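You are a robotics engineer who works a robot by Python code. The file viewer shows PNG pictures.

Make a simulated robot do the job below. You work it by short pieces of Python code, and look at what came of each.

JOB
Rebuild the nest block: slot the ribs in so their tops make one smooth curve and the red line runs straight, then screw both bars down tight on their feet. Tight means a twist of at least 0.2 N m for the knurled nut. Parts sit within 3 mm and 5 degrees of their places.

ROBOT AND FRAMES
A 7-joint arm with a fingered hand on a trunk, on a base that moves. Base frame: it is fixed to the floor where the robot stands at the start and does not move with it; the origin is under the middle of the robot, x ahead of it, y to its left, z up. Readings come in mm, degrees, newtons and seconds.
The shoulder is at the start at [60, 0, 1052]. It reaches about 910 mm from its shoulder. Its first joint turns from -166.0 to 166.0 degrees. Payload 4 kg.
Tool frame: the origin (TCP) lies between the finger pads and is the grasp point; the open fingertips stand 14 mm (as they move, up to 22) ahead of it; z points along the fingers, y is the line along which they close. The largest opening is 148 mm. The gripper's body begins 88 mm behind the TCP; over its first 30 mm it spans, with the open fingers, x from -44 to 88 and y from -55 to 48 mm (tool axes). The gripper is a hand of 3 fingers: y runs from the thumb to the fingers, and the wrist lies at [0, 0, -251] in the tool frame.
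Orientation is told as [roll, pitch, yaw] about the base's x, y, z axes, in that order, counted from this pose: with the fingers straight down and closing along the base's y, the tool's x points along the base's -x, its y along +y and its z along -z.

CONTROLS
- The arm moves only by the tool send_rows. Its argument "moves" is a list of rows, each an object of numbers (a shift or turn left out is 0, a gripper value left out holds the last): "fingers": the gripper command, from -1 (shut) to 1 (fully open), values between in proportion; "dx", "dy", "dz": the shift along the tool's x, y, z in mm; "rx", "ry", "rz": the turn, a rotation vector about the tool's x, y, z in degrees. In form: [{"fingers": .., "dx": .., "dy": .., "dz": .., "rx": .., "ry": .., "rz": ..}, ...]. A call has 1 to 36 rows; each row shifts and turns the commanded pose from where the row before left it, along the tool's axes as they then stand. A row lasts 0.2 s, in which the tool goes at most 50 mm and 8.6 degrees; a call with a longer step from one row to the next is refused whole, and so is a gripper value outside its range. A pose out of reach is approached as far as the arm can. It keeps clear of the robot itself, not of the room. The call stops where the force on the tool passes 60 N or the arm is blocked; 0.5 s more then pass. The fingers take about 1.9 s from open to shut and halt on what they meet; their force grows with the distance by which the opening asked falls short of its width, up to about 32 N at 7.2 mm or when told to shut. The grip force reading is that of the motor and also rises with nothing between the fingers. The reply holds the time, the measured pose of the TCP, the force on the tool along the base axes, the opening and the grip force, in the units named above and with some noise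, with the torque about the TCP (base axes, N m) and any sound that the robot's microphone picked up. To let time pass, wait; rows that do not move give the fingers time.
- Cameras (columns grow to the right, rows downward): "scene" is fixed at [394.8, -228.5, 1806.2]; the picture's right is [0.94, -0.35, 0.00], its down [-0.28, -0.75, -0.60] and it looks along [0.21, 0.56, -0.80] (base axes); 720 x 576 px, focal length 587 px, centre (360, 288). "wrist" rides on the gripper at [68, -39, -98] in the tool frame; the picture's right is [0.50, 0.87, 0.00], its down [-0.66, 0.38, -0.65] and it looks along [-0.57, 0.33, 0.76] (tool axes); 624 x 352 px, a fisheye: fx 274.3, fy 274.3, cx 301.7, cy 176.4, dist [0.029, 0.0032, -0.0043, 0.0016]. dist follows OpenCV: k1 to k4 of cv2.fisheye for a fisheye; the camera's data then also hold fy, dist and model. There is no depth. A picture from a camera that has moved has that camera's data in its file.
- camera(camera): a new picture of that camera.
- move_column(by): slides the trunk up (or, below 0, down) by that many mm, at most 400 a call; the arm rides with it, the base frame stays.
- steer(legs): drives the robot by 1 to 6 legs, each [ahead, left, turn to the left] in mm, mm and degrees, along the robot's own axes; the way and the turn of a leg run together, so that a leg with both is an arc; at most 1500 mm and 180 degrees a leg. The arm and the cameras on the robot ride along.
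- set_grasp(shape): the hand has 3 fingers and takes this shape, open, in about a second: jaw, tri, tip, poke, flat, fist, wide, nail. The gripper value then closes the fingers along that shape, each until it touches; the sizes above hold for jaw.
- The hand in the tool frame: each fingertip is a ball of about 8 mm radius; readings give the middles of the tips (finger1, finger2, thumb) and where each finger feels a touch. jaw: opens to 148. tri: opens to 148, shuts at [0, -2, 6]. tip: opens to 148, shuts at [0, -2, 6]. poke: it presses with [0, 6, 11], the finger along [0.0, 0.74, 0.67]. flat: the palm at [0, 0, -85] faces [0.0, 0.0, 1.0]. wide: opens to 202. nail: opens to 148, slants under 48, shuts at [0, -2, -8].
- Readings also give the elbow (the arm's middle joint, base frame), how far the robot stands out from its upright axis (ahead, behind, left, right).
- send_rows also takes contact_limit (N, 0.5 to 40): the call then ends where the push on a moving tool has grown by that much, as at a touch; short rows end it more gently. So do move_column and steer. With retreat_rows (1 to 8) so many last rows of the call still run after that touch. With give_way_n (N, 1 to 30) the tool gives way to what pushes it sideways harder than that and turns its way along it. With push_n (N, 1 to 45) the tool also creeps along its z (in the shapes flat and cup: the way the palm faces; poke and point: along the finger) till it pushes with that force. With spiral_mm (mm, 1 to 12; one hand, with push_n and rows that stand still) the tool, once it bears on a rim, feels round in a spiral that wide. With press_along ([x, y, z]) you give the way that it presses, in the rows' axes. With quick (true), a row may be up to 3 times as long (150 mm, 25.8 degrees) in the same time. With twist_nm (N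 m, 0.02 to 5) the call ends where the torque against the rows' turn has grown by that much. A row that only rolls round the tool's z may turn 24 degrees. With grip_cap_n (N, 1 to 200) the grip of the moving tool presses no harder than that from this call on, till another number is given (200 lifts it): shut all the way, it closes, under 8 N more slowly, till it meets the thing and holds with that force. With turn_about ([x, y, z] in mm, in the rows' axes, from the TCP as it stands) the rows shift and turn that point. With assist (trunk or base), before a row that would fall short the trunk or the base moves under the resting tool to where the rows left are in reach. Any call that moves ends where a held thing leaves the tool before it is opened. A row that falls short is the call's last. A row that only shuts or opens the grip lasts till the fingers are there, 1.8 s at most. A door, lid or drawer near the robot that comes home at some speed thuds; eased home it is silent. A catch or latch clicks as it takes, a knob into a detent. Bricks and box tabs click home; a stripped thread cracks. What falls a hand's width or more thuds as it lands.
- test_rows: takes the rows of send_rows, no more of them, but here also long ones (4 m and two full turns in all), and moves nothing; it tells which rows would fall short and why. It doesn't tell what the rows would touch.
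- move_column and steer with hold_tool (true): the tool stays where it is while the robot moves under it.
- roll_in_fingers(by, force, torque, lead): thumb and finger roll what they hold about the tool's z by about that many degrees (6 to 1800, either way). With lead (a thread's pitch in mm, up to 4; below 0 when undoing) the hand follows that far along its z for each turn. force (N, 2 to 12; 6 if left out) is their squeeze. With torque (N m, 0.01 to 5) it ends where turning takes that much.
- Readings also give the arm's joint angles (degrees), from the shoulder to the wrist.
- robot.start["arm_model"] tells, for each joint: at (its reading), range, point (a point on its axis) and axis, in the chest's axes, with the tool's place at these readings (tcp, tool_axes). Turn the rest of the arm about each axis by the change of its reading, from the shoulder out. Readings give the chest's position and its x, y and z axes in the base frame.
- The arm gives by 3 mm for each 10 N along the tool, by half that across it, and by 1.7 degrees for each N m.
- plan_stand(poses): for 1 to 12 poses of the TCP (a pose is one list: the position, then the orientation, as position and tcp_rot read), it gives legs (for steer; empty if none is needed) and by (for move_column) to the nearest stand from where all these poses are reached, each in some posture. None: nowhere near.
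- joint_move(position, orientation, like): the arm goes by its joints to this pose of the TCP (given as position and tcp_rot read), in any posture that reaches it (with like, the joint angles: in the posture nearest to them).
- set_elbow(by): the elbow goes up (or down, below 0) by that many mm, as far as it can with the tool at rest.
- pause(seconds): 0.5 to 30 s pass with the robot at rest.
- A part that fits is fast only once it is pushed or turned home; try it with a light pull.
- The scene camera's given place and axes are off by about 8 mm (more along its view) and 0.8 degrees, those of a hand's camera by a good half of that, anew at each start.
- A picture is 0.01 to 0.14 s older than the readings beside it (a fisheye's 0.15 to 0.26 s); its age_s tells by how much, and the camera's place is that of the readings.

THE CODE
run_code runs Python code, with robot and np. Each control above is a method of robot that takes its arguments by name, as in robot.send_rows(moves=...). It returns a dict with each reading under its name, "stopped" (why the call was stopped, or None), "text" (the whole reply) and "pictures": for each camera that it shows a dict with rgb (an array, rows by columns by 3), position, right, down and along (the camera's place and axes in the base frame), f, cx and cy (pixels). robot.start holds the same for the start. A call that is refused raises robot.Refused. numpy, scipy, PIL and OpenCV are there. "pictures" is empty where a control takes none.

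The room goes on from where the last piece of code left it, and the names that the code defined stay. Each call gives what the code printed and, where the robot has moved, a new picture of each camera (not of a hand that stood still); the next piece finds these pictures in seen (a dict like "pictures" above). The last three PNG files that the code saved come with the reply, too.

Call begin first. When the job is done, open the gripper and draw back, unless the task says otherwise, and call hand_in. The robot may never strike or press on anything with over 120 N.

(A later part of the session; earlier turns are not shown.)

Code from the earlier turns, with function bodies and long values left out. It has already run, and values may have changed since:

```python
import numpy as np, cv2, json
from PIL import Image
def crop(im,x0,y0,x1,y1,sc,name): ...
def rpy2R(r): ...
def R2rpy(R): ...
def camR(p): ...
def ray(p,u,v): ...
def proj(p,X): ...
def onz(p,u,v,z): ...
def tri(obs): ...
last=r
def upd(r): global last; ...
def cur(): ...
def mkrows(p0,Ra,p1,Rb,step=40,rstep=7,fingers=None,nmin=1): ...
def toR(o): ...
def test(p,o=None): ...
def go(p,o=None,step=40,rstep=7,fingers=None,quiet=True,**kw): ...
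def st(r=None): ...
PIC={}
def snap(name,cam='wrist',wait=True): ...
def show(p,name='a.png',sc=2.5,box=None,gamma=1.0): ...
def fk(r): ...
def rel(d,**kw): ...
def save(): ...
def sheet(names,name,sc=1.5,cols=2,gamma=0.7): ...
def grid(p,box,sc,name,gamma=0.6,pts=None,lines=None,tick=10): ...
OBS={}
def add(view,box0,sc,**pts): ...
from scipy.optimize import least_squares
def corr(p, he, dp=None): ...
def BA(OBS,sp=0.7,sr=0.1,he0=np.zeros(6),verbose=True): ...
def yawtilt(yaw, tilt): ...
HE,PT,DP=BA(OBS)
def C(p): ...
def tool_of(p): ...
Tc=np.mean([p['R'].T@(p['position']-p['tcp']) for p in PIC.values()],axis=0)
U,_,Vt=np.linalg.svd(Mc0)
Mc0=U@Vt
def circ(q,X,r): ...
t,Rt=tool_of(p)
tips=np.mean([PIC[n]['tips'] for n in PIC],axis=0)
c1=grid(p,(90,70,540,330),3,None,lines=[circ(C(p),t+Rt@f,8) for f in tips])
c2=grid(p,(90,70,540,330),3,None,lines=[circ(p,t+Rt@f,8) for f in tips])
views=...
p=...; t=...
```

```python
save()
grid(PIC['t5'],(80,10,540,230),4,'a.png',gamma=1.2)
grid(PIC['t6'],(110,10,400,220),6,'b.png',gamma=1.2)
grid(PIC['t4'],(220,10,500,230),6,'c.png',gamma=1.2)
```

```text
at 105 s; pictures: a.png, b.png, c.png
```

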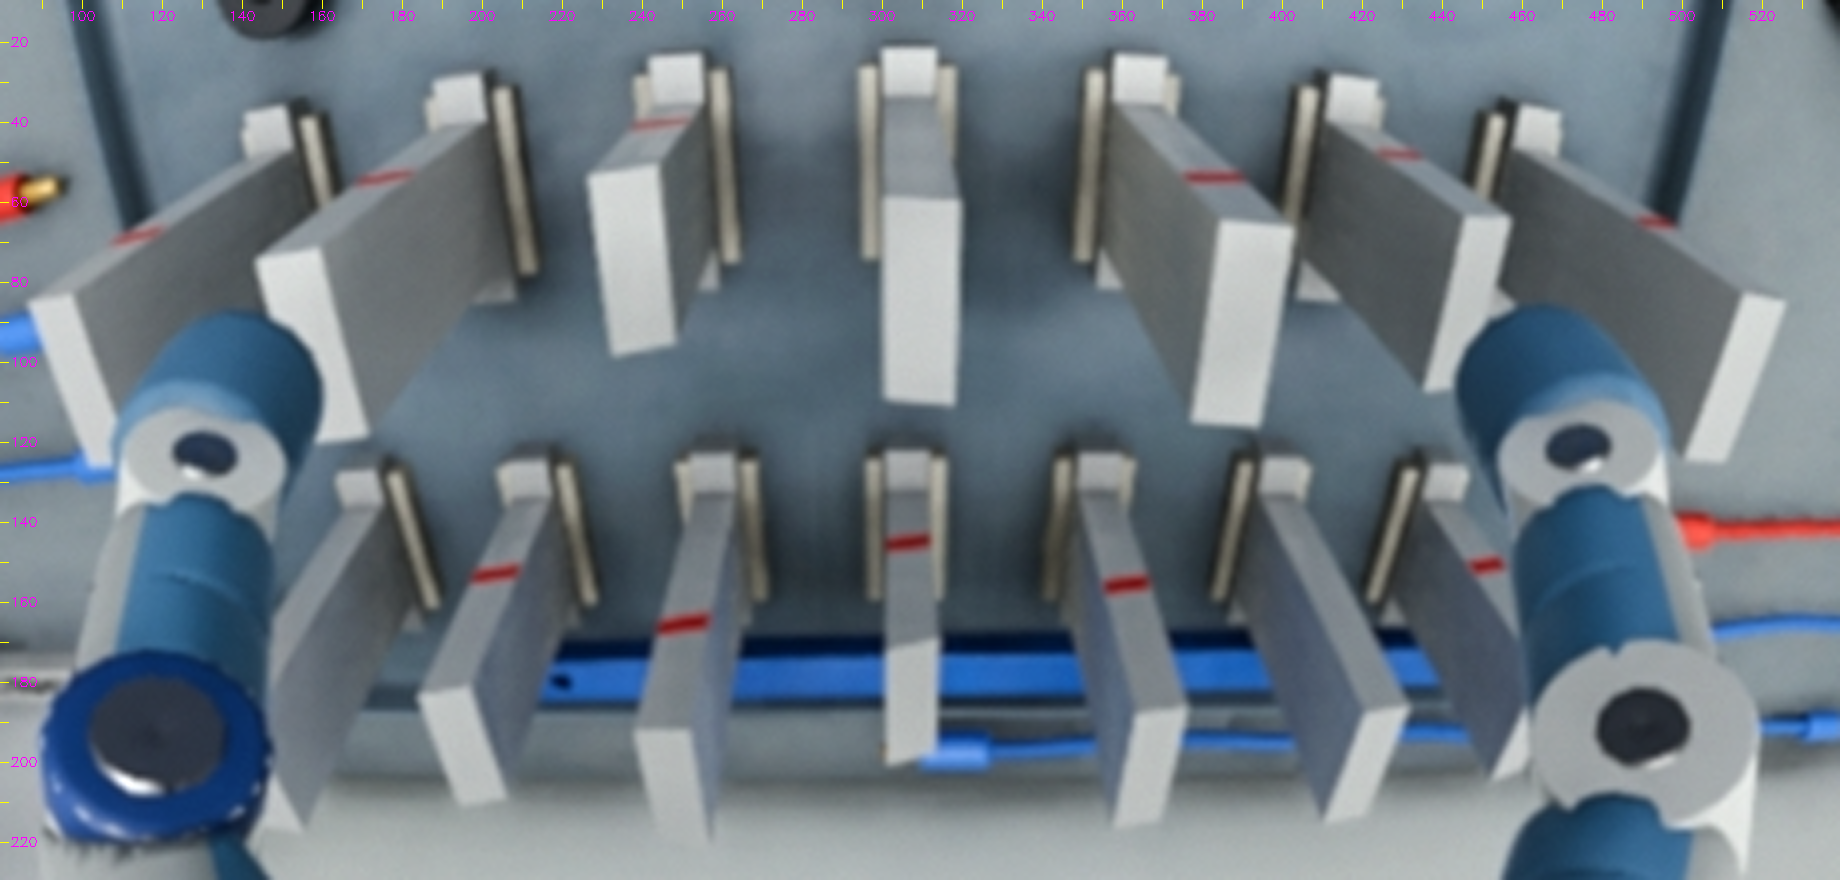

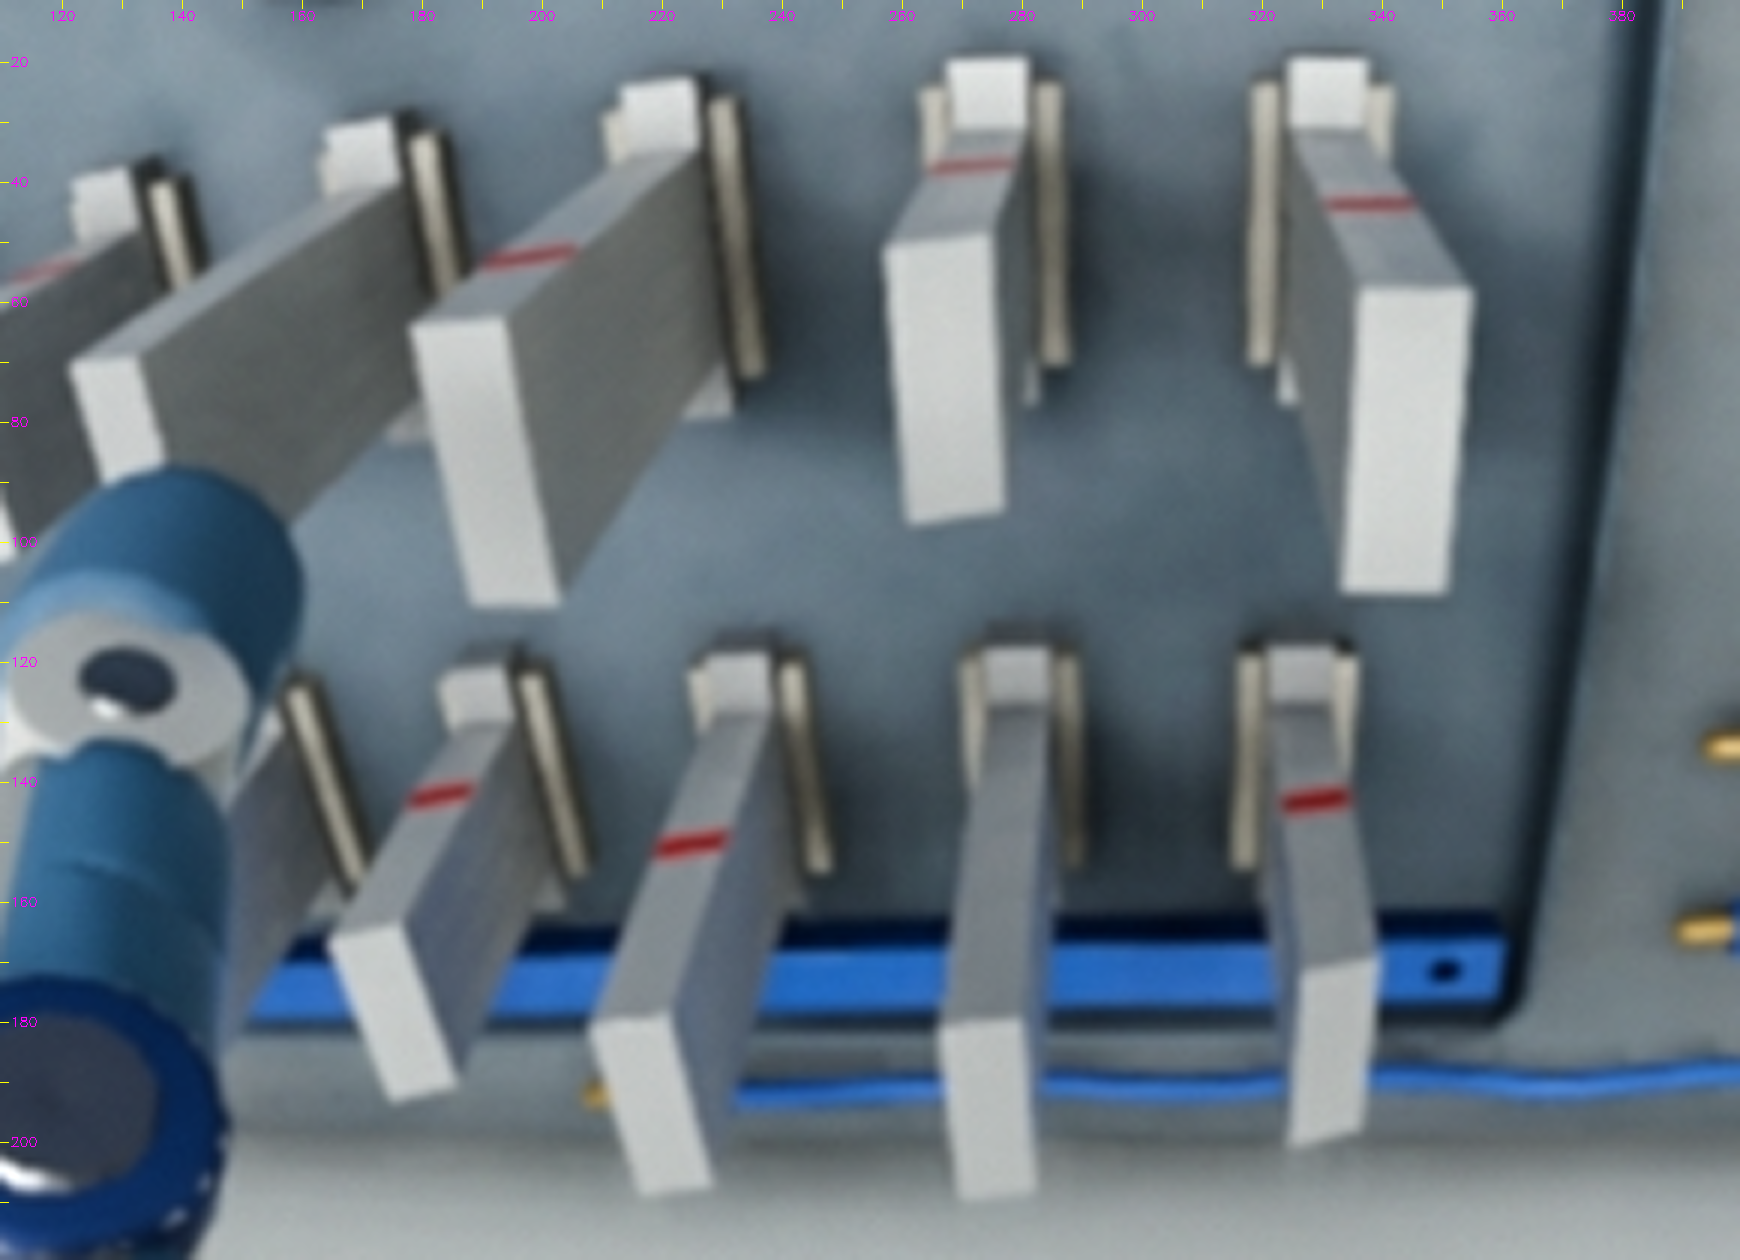

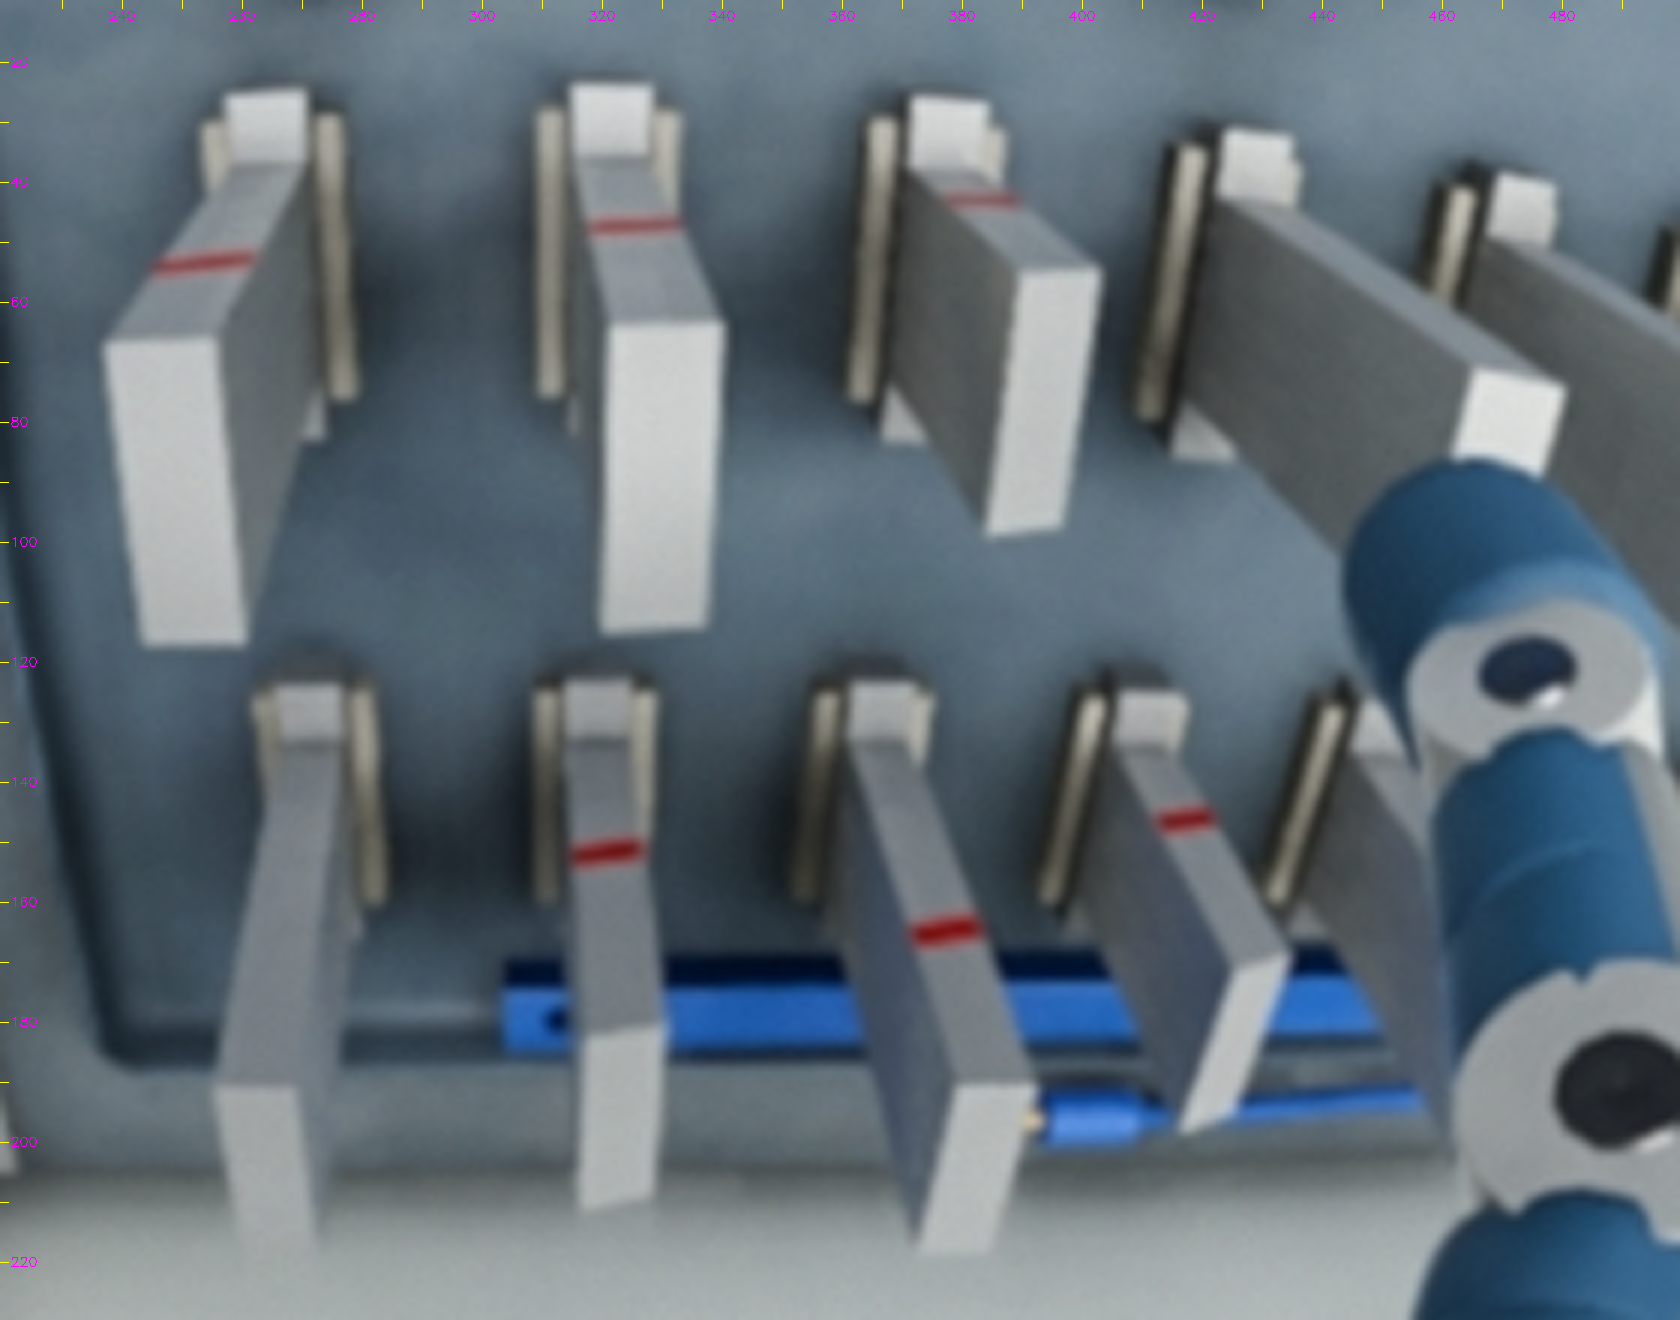

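```python
grid(PIC['t1'],(140,95,380,265),7,'a.png',gamma=1.2)
grid(PIC['t2'],(160,95,450,265),6,'b.png',gamma=1.2)
grid(PIC['t3'],(230,90,470,265),7,'c.png',gamma=1.2)
```

```text
at 105 s; pictures: a.png, b.png, c.png
```

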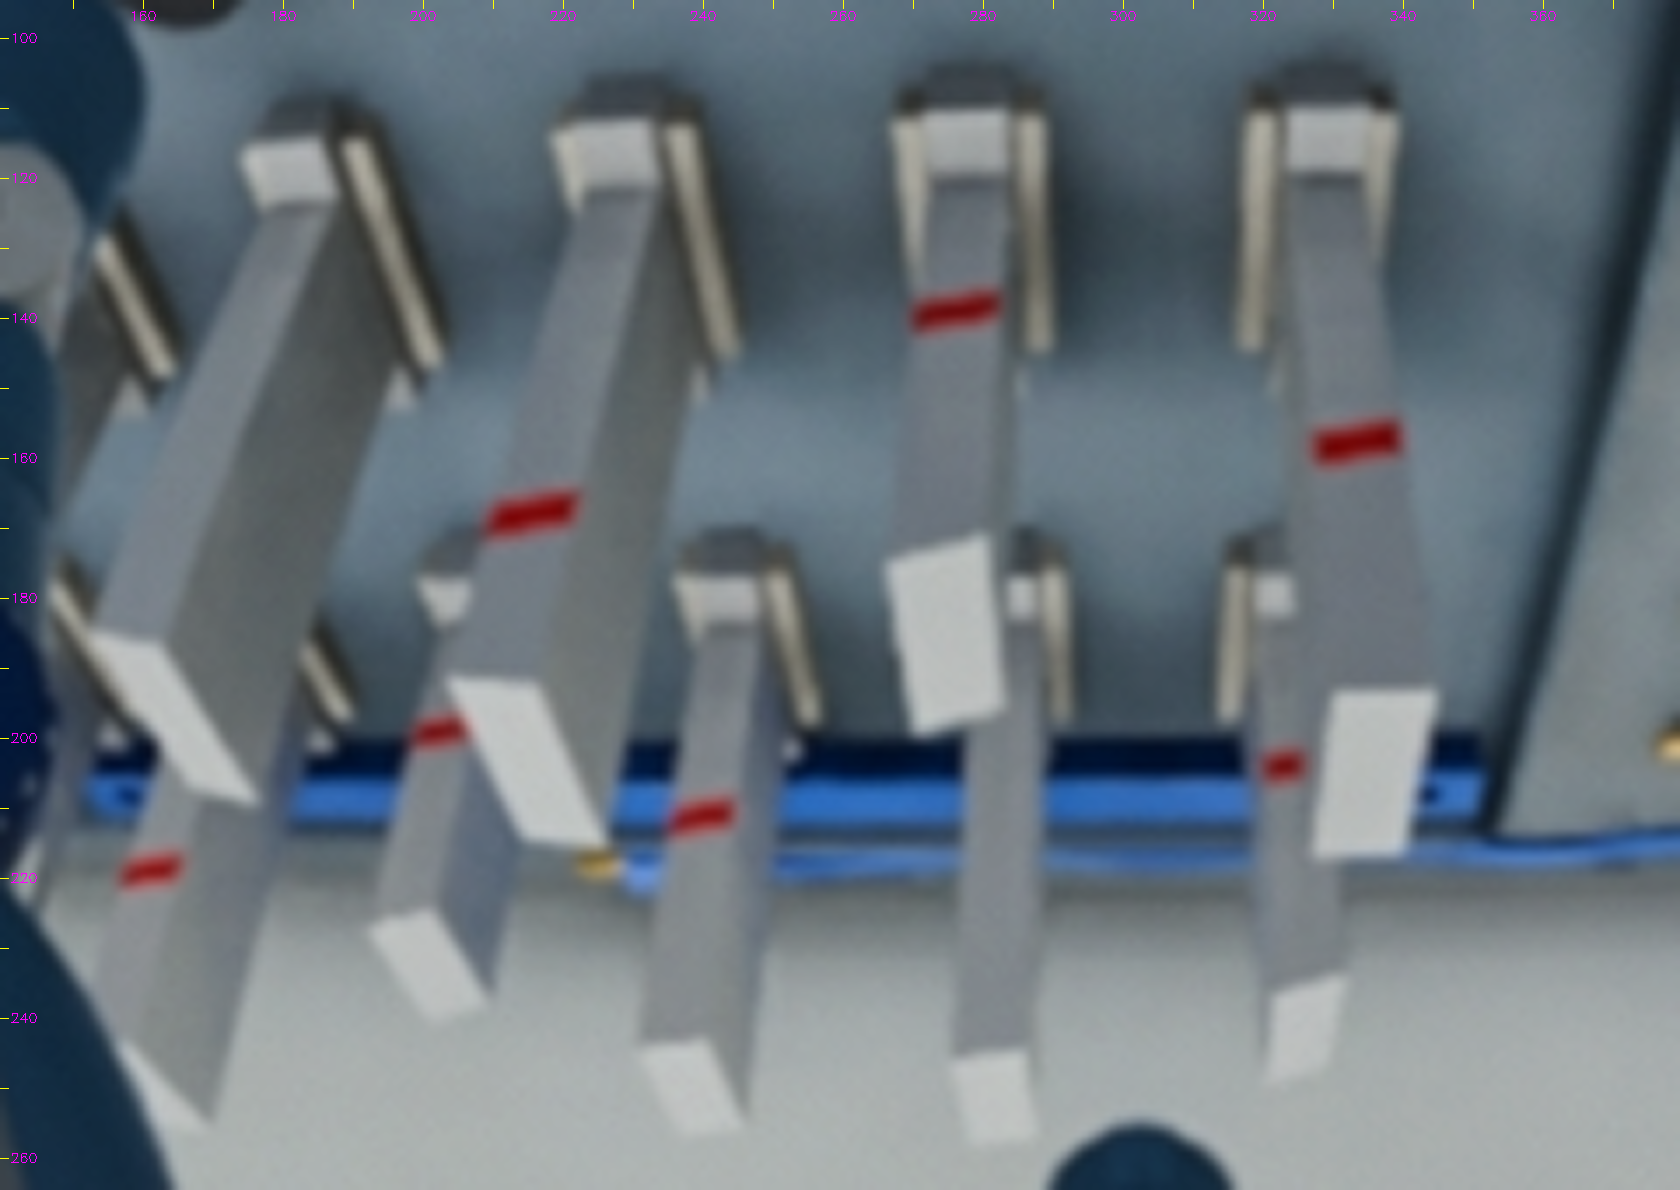

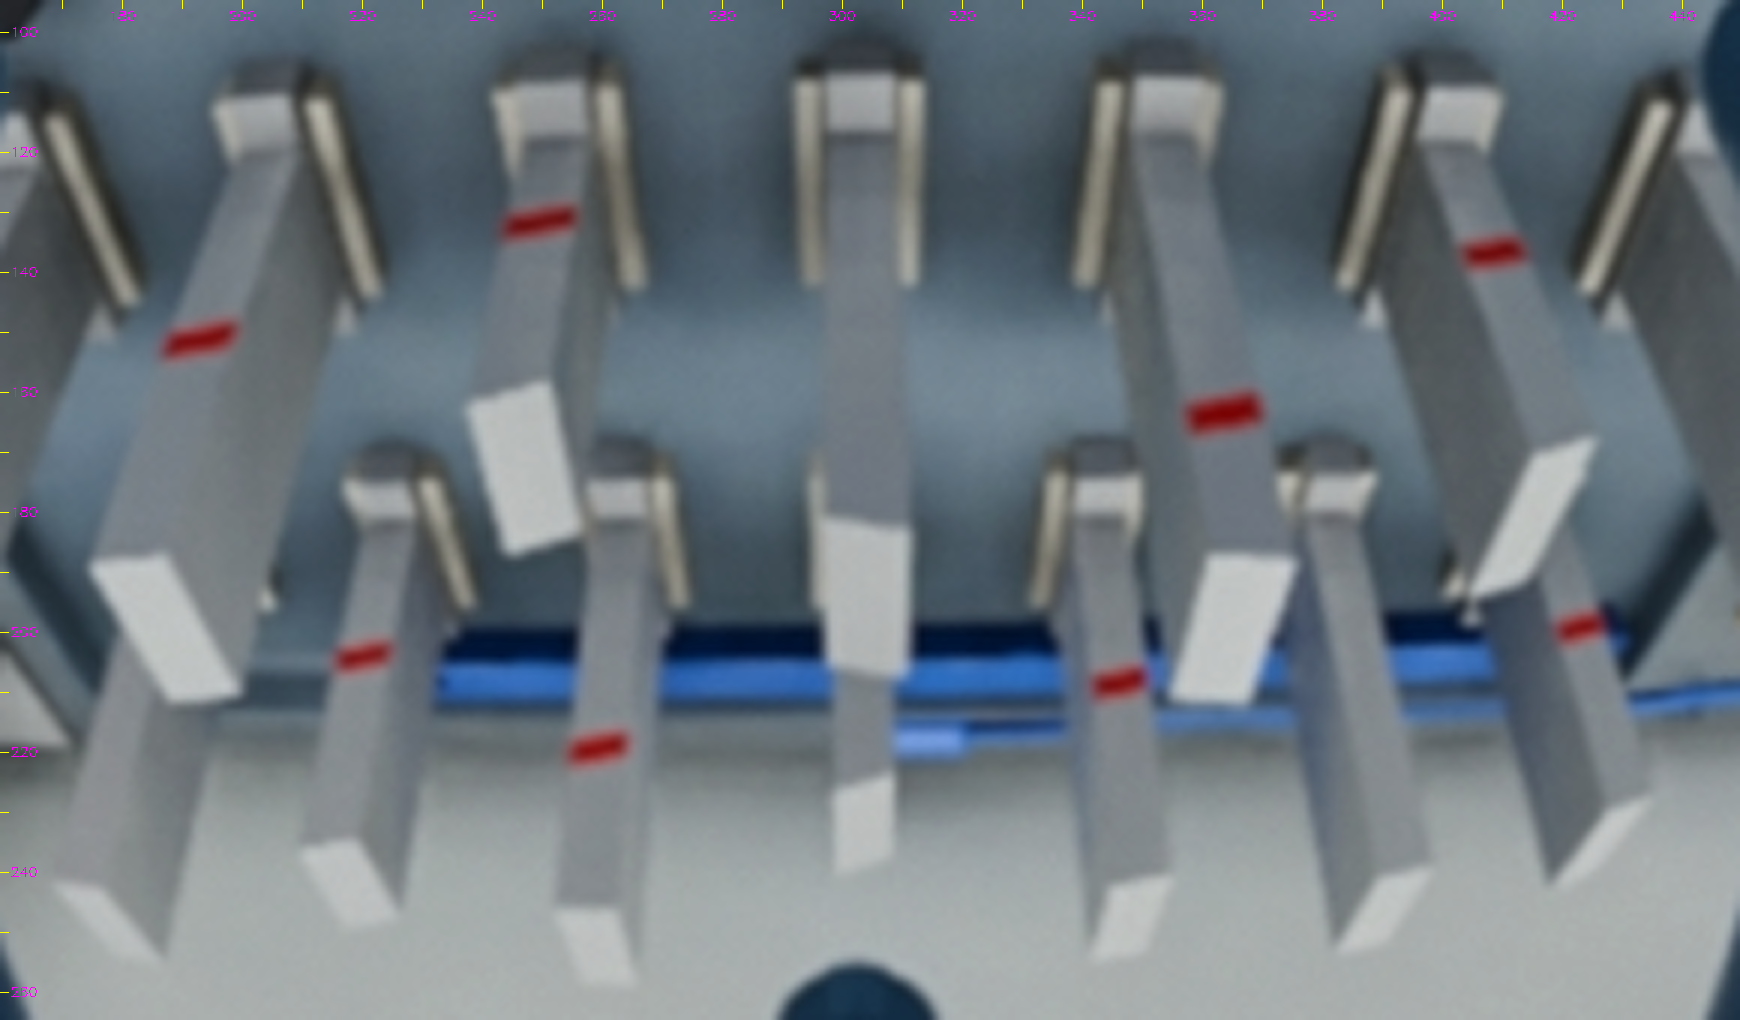

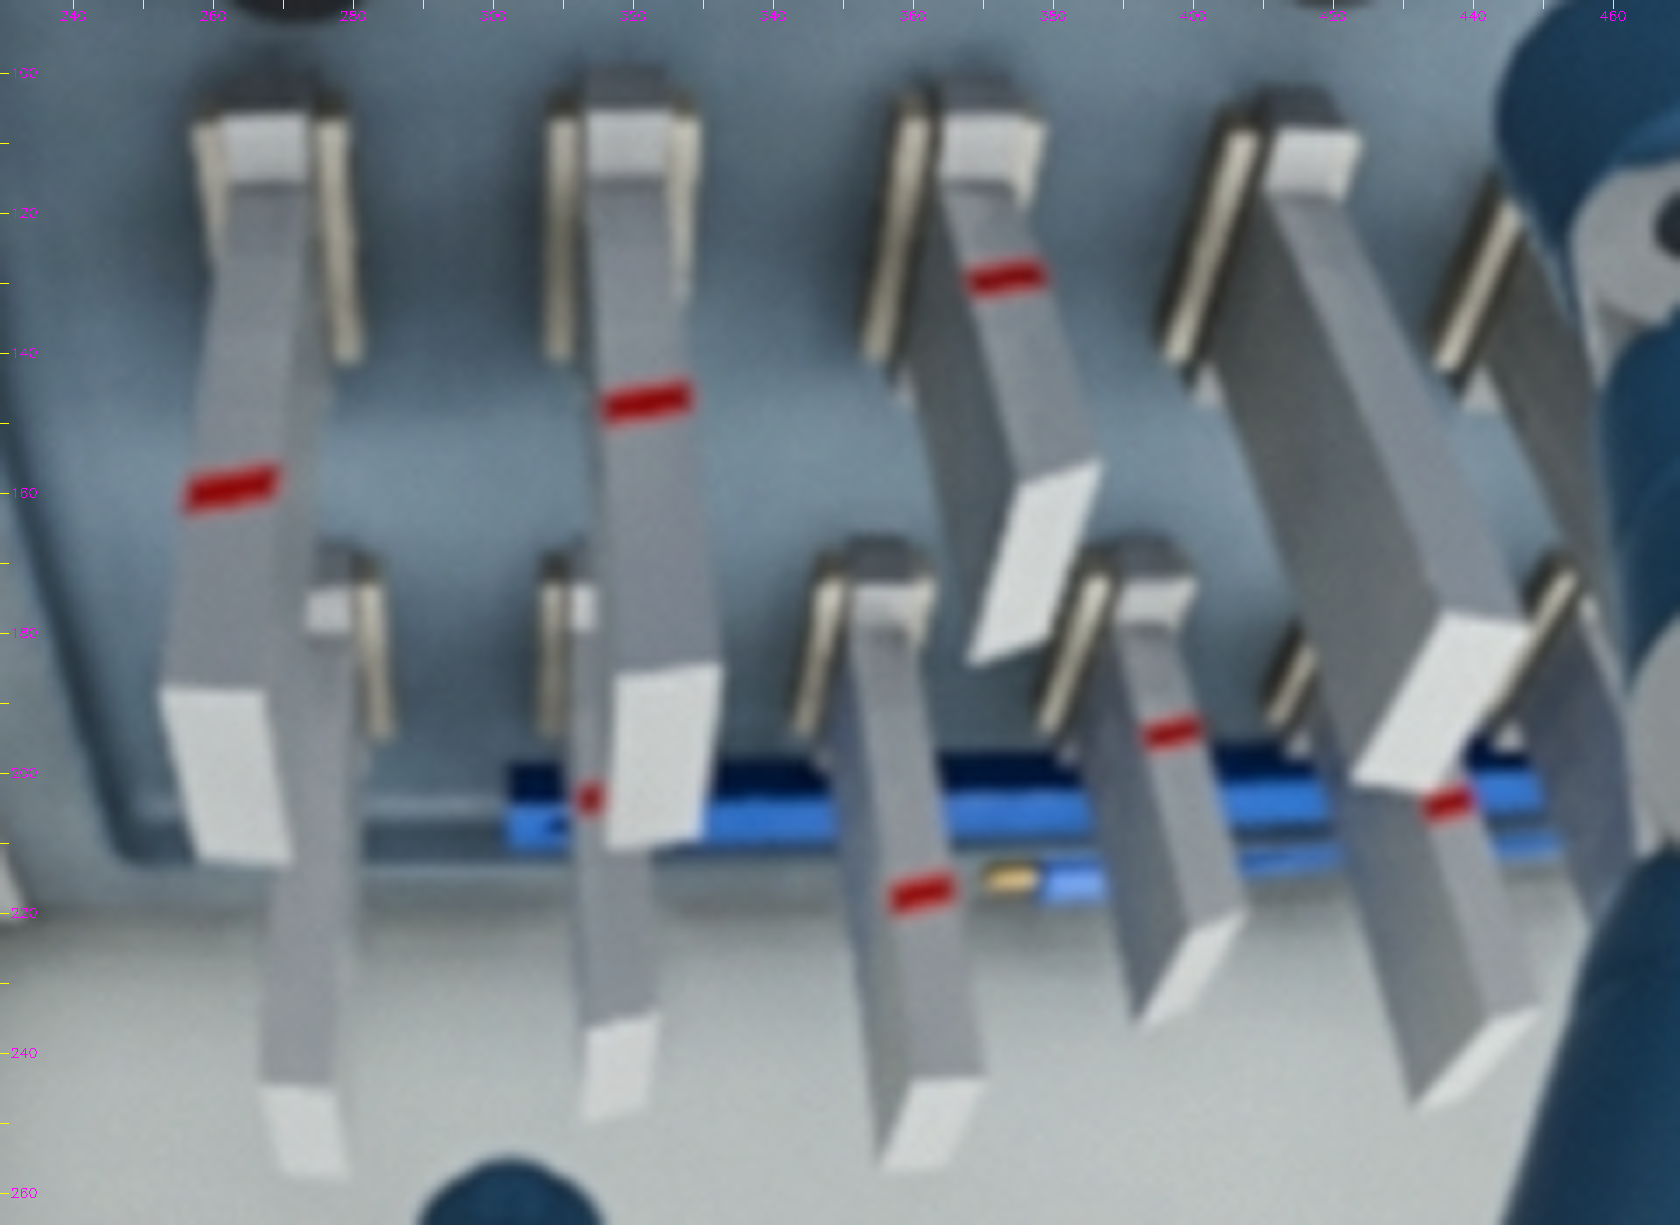

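```python
def addr(view,box0,sc,txt):
    import re
    for line in txt.strip().split('\n'):
        nm,rest=line.split(':')
        add(view,box0,sc,**{nm.strip()+k:(float(x),float(y)) for k,x,y in re.findall(r'(\w+)\((\d+),(\d+)\)',rest)})
addr('t5',(80,10),4,'''A7: a(29,299) b(75,293) r(138,237)
A6: a(255,260) b(321,246) d(369,436) r(385,178)
A5: a(587,173) b(660,162) c(611,357) d(677,343) fa(649,57) fb(702,53) r(661,124)
A4: a(883,196) b(961,199) c(884,401) d(955,406) fa(882,48) fb(936,47)
A3: a(1220,218) b(1294,226) c(1191,422) d(1259,427) fa(1115,54) fb(1167,57) r(1214,178) ga(1097,289)
A2: a(1466,212) b(1510,216) c(1423,391) r(1399,154) ga(1297,299)
A1: a(1745,292) b(1786,301) c(1686,459) d(1724,463) r(1656,222)
B6: a(419,694) b(470,684) c(459,806) d(507,798) r(495,574)
B5: a(636,728) b(691,728) r(683,624)
B4: a(886,648) b(938,637) c(887,767) d(937,754) r(908,542)
B3: a(1135,711) b(1187,705) c(1114,827) d(1162,821) r(1126,584)
B2: a(1366,710) b(1409,704) c(1324,824) d(1366,817)
B1: r(1487,566)''')
addr('t6',(110,10),6,'''A4: a(70,362) b(138,355)
A3: a(411,323) b(504,316) c(470,606) d(561,606) r(529,257)
A2: a(884,244) b(990,231) c(906,525) d(1006,511) r(972,166) fa(946,59) fb(1028,57)
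A1: a(1358,288) b(1473,288) c(1341,593) d(1448,593) r(1371,205) fa(1288,58) fb(1368,59)
B4: a(329,934) b(401,919) c(394,1104) d(459,1084) r(441,797)
B3: a(590,1020) b(670,1012) c(641,1196) d(713,1187) r(690,845)
B2: a(940,1023) b(1023,1016) c(960,1202) d(1037,1195)
B1: a(1303,971) b(1380,955) c(1290,1149) d(1362,1129) r(1316,801)''')
addr('t4',(220,10),6,'''A7: a(103,341) b(217,337) c(142,645) d(248,644) r(205,265)
A6: a(609,324) b(724,320) c(600,634) d(707,628) r(636,226)
A5: a(1019,270) b(1101,267) c(986,537) d(1063,526) r(984,201) fa(911,93) fb(990,101)
A4: a(1473,367) b(1565,385)
B7: a(215,1085) b(297,1086)
B6: a(582,1038) b(665,1022) c(579,1212) d(654,1196) r(607,853)
B5: a(957,1084) b(1037,1082) c(917,1254) d(991,1252) r(946,932)
B4: a(1233,967) b(1289,948) c(1180,1136) d(1236,1115) r(1186,821)''')
addr('t1',(140,95),7,'''A4: a(89,630) b(160,643) c(193,792) d(262,808)
A3: a(446,677) b(538,681) c(523,840) d(609,847) r(532,514)
A2: a(885,564) b(988,534) c(914,737) d(1005,708) r(956,311) fa(923,109) fb(1007,106)
A1: a(1333,691) b(1438,689) c(1313,857) d(1407,856) r(1357,443) fa(1287,106) fb(1371,107)
B4: a(369,929) b(436,908) c(434,1026) d(490,1002)
B3: a(639,1047) b(708,1039) c(685,1137) d(748,1130) r(702,817)
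B2: a(951,1057) b(1026,1049) c(972,1143) d(1038,1138)
B1: a(1274,994) b(1347,974) c(1266,1083) d(1328,1066)
B5: r(152,871)''')
addr('t2',(160,95),6,'''A6: a(90,563) b(165,552) c(170,703) d(243,693) r(200,340)
A5: a(467,404) b(549,380) c(508,556) d(583,531) r(539,223)
A4: a(825,517) b(911,527) c(828,668) d(906,679) fa(826,73) fb(895,72)
A3: a(1210,552) b(1296,558) c(1171,699) d(1250,705) r(1224,413) fa(1135,75) ga(1103,322)
A2: a(1537,455) b(1597,436) c(1471,598) d(1529,579) r(1494,253) ga(1360,326)
B7: a(52,880) b(101,888) d(166,964)
B6: a(301,850) b(357,838) c(346,930) d(399,916) r(363,657)
B5: a(555,908) b(617,909) c(581,984) d(636,985) r(598,749)
B4: a(834,793) b(893,773) c(836,873) d(892,854)
B3: a(1115,882) b(1173,874) c(1091,962) d(1145,953) r(1119,684)
B2: a(1381,874) b(1433,866) c(1336,955) d(1386,946)
B1: a(1609,808) b(1653,793) c(1549,889) r(1581,628)''')
addr('t3',(230,90),7,'''A7: a(160,686) b(264,689) c(197,859) d(292,864) r(232,490)
A6: a(617,676) b(722,663) c(606,852) d(701,838) r(647,402)
A5: a(1020,484) b(1103,458) c(968,665) d(1046,638) r(1005,278)
A4: a(1447,611) b(1533,627) c(1350,777) d(1432,795)
B7: a(259,1083) b(334,1088) c(283,1175) d(349,1180)
B6: a(588,1028) b(660,1012) c(581,1123) d(645,1107)
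B5: a(914,1080) b(987,1078) c(879,1169) d(945,1166) r(923,894)
B4: a(1189,931) b(1248,910) c(1138,1029) r(1171,733)
B3: a(1496,1018) b(1544,1008) c(1417,1112) r(1449,804)''')
HE,PT,DP=BA(OBS,he0=HE)
RIB={}
for n in [a+str(i) for a in 'AB' for i in range(1,8)]:
    c=[PT.get(n+k) for k in 'abcd']
    print(n,*c,PT.get(n+'r'))
for k in PT:
    if k[2:] in('fa','fb','ga') or len(k)<3 or k[0] in 'sR': print(k,PT[k])
```

```text
he [ 8.35 -5.24  1.72 -0.3   0.05 -0.51] +- [0.81 0.63 1.76 0.12 0.1  0.11] rms 0.57174331432515
b1 [ 0.01  0.31 -0.15  0.02  0.02  0.  ]
b10 [ 0.23 -0.29 -0.26 -0.05  0.03 -0.02]
b11 [-0.17 -0.07  0.58 -0.02 -0.01 -0.01]
b12 [-0.16 -0.25  0.15 -0.03 -0.    0.01]
b13 [-0.53  0.    0.36 -0.03  0.03 -0.03]
b2 [-0.56  0.69  0.66  0.03  0.03  0.01]
b4 [ 0.03 -0.1  -0.32  0.02  0.01 -0.01]
b5 [-0.19  0.43  0.44  0.03 -0.02  0.04]
b6 [-0.2  -0.44 -0.51 -0.06 -0.    0.03]
b7 [ 1.04 -0.03 -0.1  -0.02 -0.03 -0.03]
b8 [ 1.18 -0.49 -0.3   0.01 -0.03 -0.05]
b9 [ 0.12  0.39 -0.33  0.04 -0.01  0.02]
t1 [ 0.04  0.14 -0.09  0.03 -0.03 -0.03]
t2 [ 0.59  0.03  0.15 -0.03  0.    0.04]
t3 [-0.32 -0.32  1.15  0.02 -0.11 -0.05]
t4 [ 0.25  0.11 -0.77 -0.    0.   -0.02]
t5 [-0.4  -0.05 -0.04 -0.02  0.05  0.08]
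t6 [-0.09  0.06 -0.09  0.02  0.03 -0.01]
A1 [659.46 353.24 961.28] [659.44 365.38 960.91] [695.31 353.31 961.79] [695.84 365.67 960.88] [659.31 359.25 922.53]
A2 [658.93 300.93 941.75] [659.35 312.91 937.22] [695.29 300.94 941.72] [695.59 313.16 937.41] [659.34 307.02 897.28]
A3 [659.33 248.84 958.25] [659.4  260.73 959.26] [695.42 248.8  958.82] [695.63 260.98 959.75] [659.39 254.73 932.95]
A4 [659.48 196.74 951.18] [659.34 208.69 953.55] [695.96 196.67 951.51] [695.62 208.66 954.29] None
A5 [659.23 144.43 929.69] [659.22 156.57 925.14] [695.56 144.5  930.08] [695.39 156.66 925.39] [659.5  150.56 889.89]
A6 [659.48  92.43 958.73] [659.29 104.44 957.08] [695.56  92.35 959.18] [695.6  104.58 957.34] [659.4   98.53 914.82]
A7 [659.15  40.52 959.6 ] [659.52  52.5  959.88] [695.21  40.25 960.04] [695.14  52.6  960.87] [659.59  46.39 929.02]
B1 [764.53 353.29 945.92] [764.53 365.09 942.61] [802.22 353.65 945.34] [800.47 365.19 942.88] [764.6  359.13 901.1 ]
B2 [764.26 301.17 957.26] [764.65 312.77 955.53] [800.91 301.23 957.85] [801.03 313.   956.32] None
B3 [764.14 249.09 956.41] [764.7  260.62 954.47] [800.58 249.16 957.08] [800.65 260.79 955.36] [764.62 254.54 911.49]
B4 [764.48 196.59 935.12] [764.63 208.35 930.93] [801.46 196.92 935.54] [800.51 208.78 931.6 ] [764.66 202.41 893.49]
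B5 [764.87 144.61 960.08] [764.45 156.41 960.45] [799.97 144.4  961.05] [799.37 156.09 961.5 ] [764.48 150.22 925.73]
B6 [764.99  92.27 949.13] [764.19 104.13 946.72] [800.54  92.31 950.19] [800.62 104.04 946.96] [764.78  98.02 903.81]
B7 [764.75  40.34 958.67] [763.65  52.28 960.14] None [802.11  51.76 959.76] None
A [522.79 494.06 880.7 ]
B [598.19 459.43 880.69]
A0 [523.13 494.17 851.29]
sNL [541.96 501.19 908.23]
sNR [591.06 478.96 908.21]
P1 [559.97 519.25 967.25]
P2 [566.44 533.68 970.04]
P3 [592.96 504.09 967.33]
P4 [599.45 518.64 970.62]
R1o [560.09 519.85 956.36]
R1i [566.26 533.09 952.75]
C [659.33 793.2  880.73]
D [734.72 759.49 880.19]
C0 [658.64 792.5  852.09]
sFL [666.03 773.86 907.69]
sFR [715.08 751.8  906.96]
Q2 [657.84 733.89 940.28]
Q1 [664.25 748.25 934.11]
Q4 [691.12 719.77 939.12]
Q3 [697.58 734.51 933.64]
R2i [656.41 734.83 906.92]
R2o [664.2  749.28 901.03]
A5fa [648.23 144.47 865.91]
A5fb [648.16 156.77 867.08]
A4fa [648.66 196.92 865.47]
A4fb [648.38 208.69 865.75]
A3fa [648.52 249.02 866.  ]
A3ga [707.02 249.34 866.23]
A2ga [706.34 300.91 867.78]
A2fa [648.09 300.91 866.36]
A2fb [648.35 313.23 865.72]
A1fa [648.66 353.19 865.82]
A1fb [648.37 365.38 866.33]
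at 105 s; pictures: none, as the robot has not moved
```

```python
def gray(p): return cv2.cvtColor(p['rgb'],cv2.COLOR_RGB2GRAY)
keys=[k for k in PT if len(k)==3 and k[0] in 'AB' and k[2] in 'abcdr' and k[1] in '1234']
X=np.array([PT[k] for k in keys])
p0=snap('m0'); uv0=proj(C(p0),X).astype(np.float32)
ok=(uv0[:,0]>170)&(uv0[:,0]<430)&(uv0[:,1]<230); X=X[ok]; uv0=uv0[ok]; print(len(X))
def vis(p):
    uv,stt,err=cv2.calcOpticalFlowPyrLK(gray(p0),gray(p),uv0.reshape(-1,1,2),proj(C(p),X).astype(np.float32).reshape(-1,1,2),winSize=(9,9),maxLevel=0,flags=cv2.OPTFLOW_USE_INITIAL_FLOW)
    uv=uv.reshape(-1,2)
    sol=least_squares(lambda d:(proj(corr(p,HE,np.r_[d,0,0,0]),X)-uv).ravel(),np.zeros(3),loss='soft_l1',f_scale=0.2)
    return sol.x,np.sqrt(np.mean(sol.fun**2))
cum=np.zeros(3); t0=cur()[0]
for d in [(0,0,0),(1,0,0),(1,0,0),(-1,0,0),(-1,0,0),(0,1,0),(0,.5,0),(0,-.5,0),(0,-1,0),(0,0,-5),(0,0,-5),(0,0,10),(0,5,0),(0,-5,0)]:
    rel(d); p=snap('m'); cum+=d; v,rms=vis(p)
    dc=p['position']-p0['position']
    print('cmd',cum,'tcp',cur()[0]-t0,'cam',dc,'vis',dc+v,round(rms,2))
```

```text
33
cmd [0. 0. 0.] tcp [0.  0.  0.1] cam [-0.1  0.   0. ] vis [-0.38  0.09  0.53] 8.16
cmd [1. 0. 0.] tcp [-0.2 -0.4 -0.8] cam [ 0.3 -0.4 -1.4] vis [ 0.8  -0.89 -0.25] 0.19
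cmd [2. 0. 0.] tcp [ 1.8 -0.6  0.5] cam [ 1.6 -0.2 -1.5] vis [ 2.12 -0.57 -0.56] 0.14
cmd [1. 0. 0.] tcp [ 0.4 -1.8 -0.5] cam [ 1.  -0.5 -1. ] vis [ 0.86 -0.46  0.03] 8.22
cmd [0. 0. 0.] tcp [-0.4 -1.2 -0.1] cam [ 0.  -0.6 -1.1] vis [ 0.24  0.63 -0.52] 0.2
cmd [0. 1. 0.] tcp [-1.6 -0.3  0.9] cam [-0.3  0.6  0.7] vis [-0.85  0.66  0.2 ] 0.2
cmd [0.  1.5 0. ] tcp [-1.6 -0.3  0.9] cam [-0.3  0.5  0.7] vis [-0.71  0.65  0.03] 0.31
cmd [0. 1. 0.] tcp [-1.6 -0.3  0.9] cam [-0.3  0.6  0.7] vis [-0.83  0.68  0.19] 0.2
cmd [0. 0. 0.] tcp [-1.6 -1.  -0.3] cam [-0.9 -0.2 -0.8] vis [-1.2  -0.14  0.86] 8.17
cmd [ 0.  0. -5.] tcp [-1.4  0.4 -4.6] cam [-1.1 -0.2 -5.9] vis [-1.2   0.11 -4.36] 8.33
cmd [  0.   0. -10.] tcp [ -1.9  -0.6 -10. ] cam [ -0.5  -0.7 -10.2] vis [ -0.92   0.14 -10.37] 0.86
cmd [0. 0. 0.] tcp [-2.4 -0.3 -0.6] cam [-2.   0.9 -1.5] vis [-1.32  0.43 -1.55] 0.35
cmd [0. 5. 0.] tcp [-1.7  6.3 -0.6] cam [-2.5  7.7 -2.5] vis [-1.64  6.62 -1.66] 0.23
cmd [0. 0. 0.] tcp [-1.5 -0.4 -0.6] cam [ 0.1  1.8 -1.5] vis [ 0.25  1.62 -1.33] 0.19
at 119 s; pictures: scene, wrist
```

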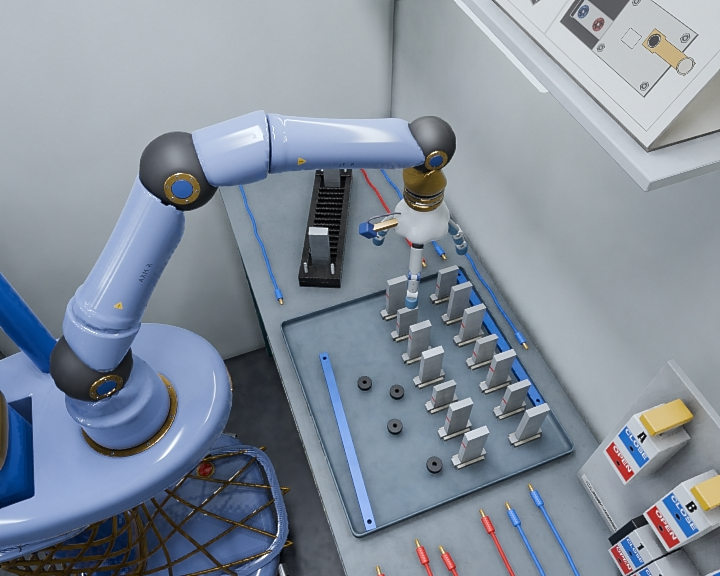

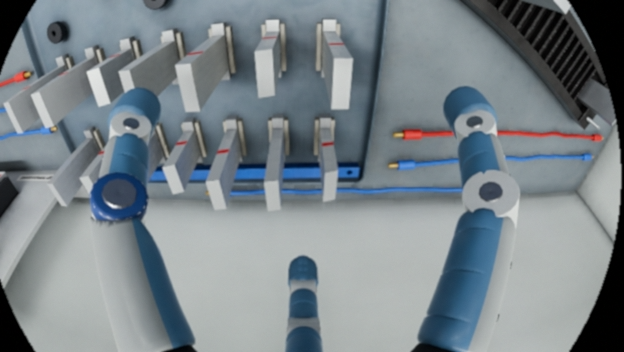

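```python
BC=np.mean([PT[k] for k in ['sNL','sNR','sFL','sFR']],axis=0); BC[2]=0
BU=(PT['sFL']+PT['sFR']-PT['sNL']-PT['sNR']); BU[2]=0; BU/=np.linalg.norm(BU); BW=np.array([BU[1],-BU[0],0]); Z=np.array([0,0,1.])
def B(u,w,z): return BC+np.multiply.outer(u,BU)+np.multiply.outer(w,BW)+np.multiply.outer(z,Z)
def toB(X): X=np.array(X)-BC; return np.stack([X@BU,X@BW,X[...,2]],-1)
for k in ['A','B','C','D','P1','P2','P3','P4','Q1','Q2','Q3','Q4','sNL','sNR','sFL','sFR']: print(k,toB(PT[k]))
def CV(n): return corr(PIC[n],HE,DP.get(n))
def sample(q,X):
    sh=X.shape[:-1]; uv=proj(q,X.reshape(-1,3)).astype(np.float32).reshape(*sh,2)
    return cv2.remap(q['rgb'],uv[...,0],uv[...,1],cv2.INTER_CUBIC)
def rect(q,z,u0=-170,u1=170,w0=-45,w1=45,sc=5,gamma=0.5):
    U,W=np.meshgrid(np.arange(u0,u1,1/sc),np.arange(w0,w1,1/sc))
    im=sample(q,B(U,W,np.full(U.shape,float(z))))
    im=(255*(im/255.)**gamma).astype(np.uint8).copy()
    for k in range(13):
        x=int((-96+16*k-u0)*sc); cv2.line(im,(x,0),(x,12*sc),(0,255,0),1); cv2.line(im,(x,im.shape[0]-12*sc),(x,im.shape[0]),(0,255,0),1)
    return im
Image.fromarray(np.vstack([rect(CV(n),877) for n in ['b2','b4','b9','b13']])).save('a.png')
Image.fromarray(np.vstack([rect(CV(n),877) for n in ['b6','b12','b10','b11']])).save('b.png')
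```

```text
A [-164.28  -41.45  880.7 ]
B [-164.6    41.52  880.69]
C [164.54 -40.99 880.73]
D [165.06  41.58 880.19]
P1 [-125.97  -18.03  967.25]
P2 [-110.15  -18.12  970.04]
P3 [-126.11   18.28  967.33]
P4 [-110.17   18.16  970.62]
Q1 [125.66 -17.91 934.11]
Q2 [109.93 -17.8  940.28]
Q3 [126.95  18.12 933.64]
Q4 [110.86  18.34 939.12]
sNL [-149.86  -26.95  908.23]
sNR [-149.77   26.95  908.21]
sFL [149.7  -26.89 907.69]
sFR [149.93  26.89 906.96]
at 119 s; pictures: a.png, b.png
```

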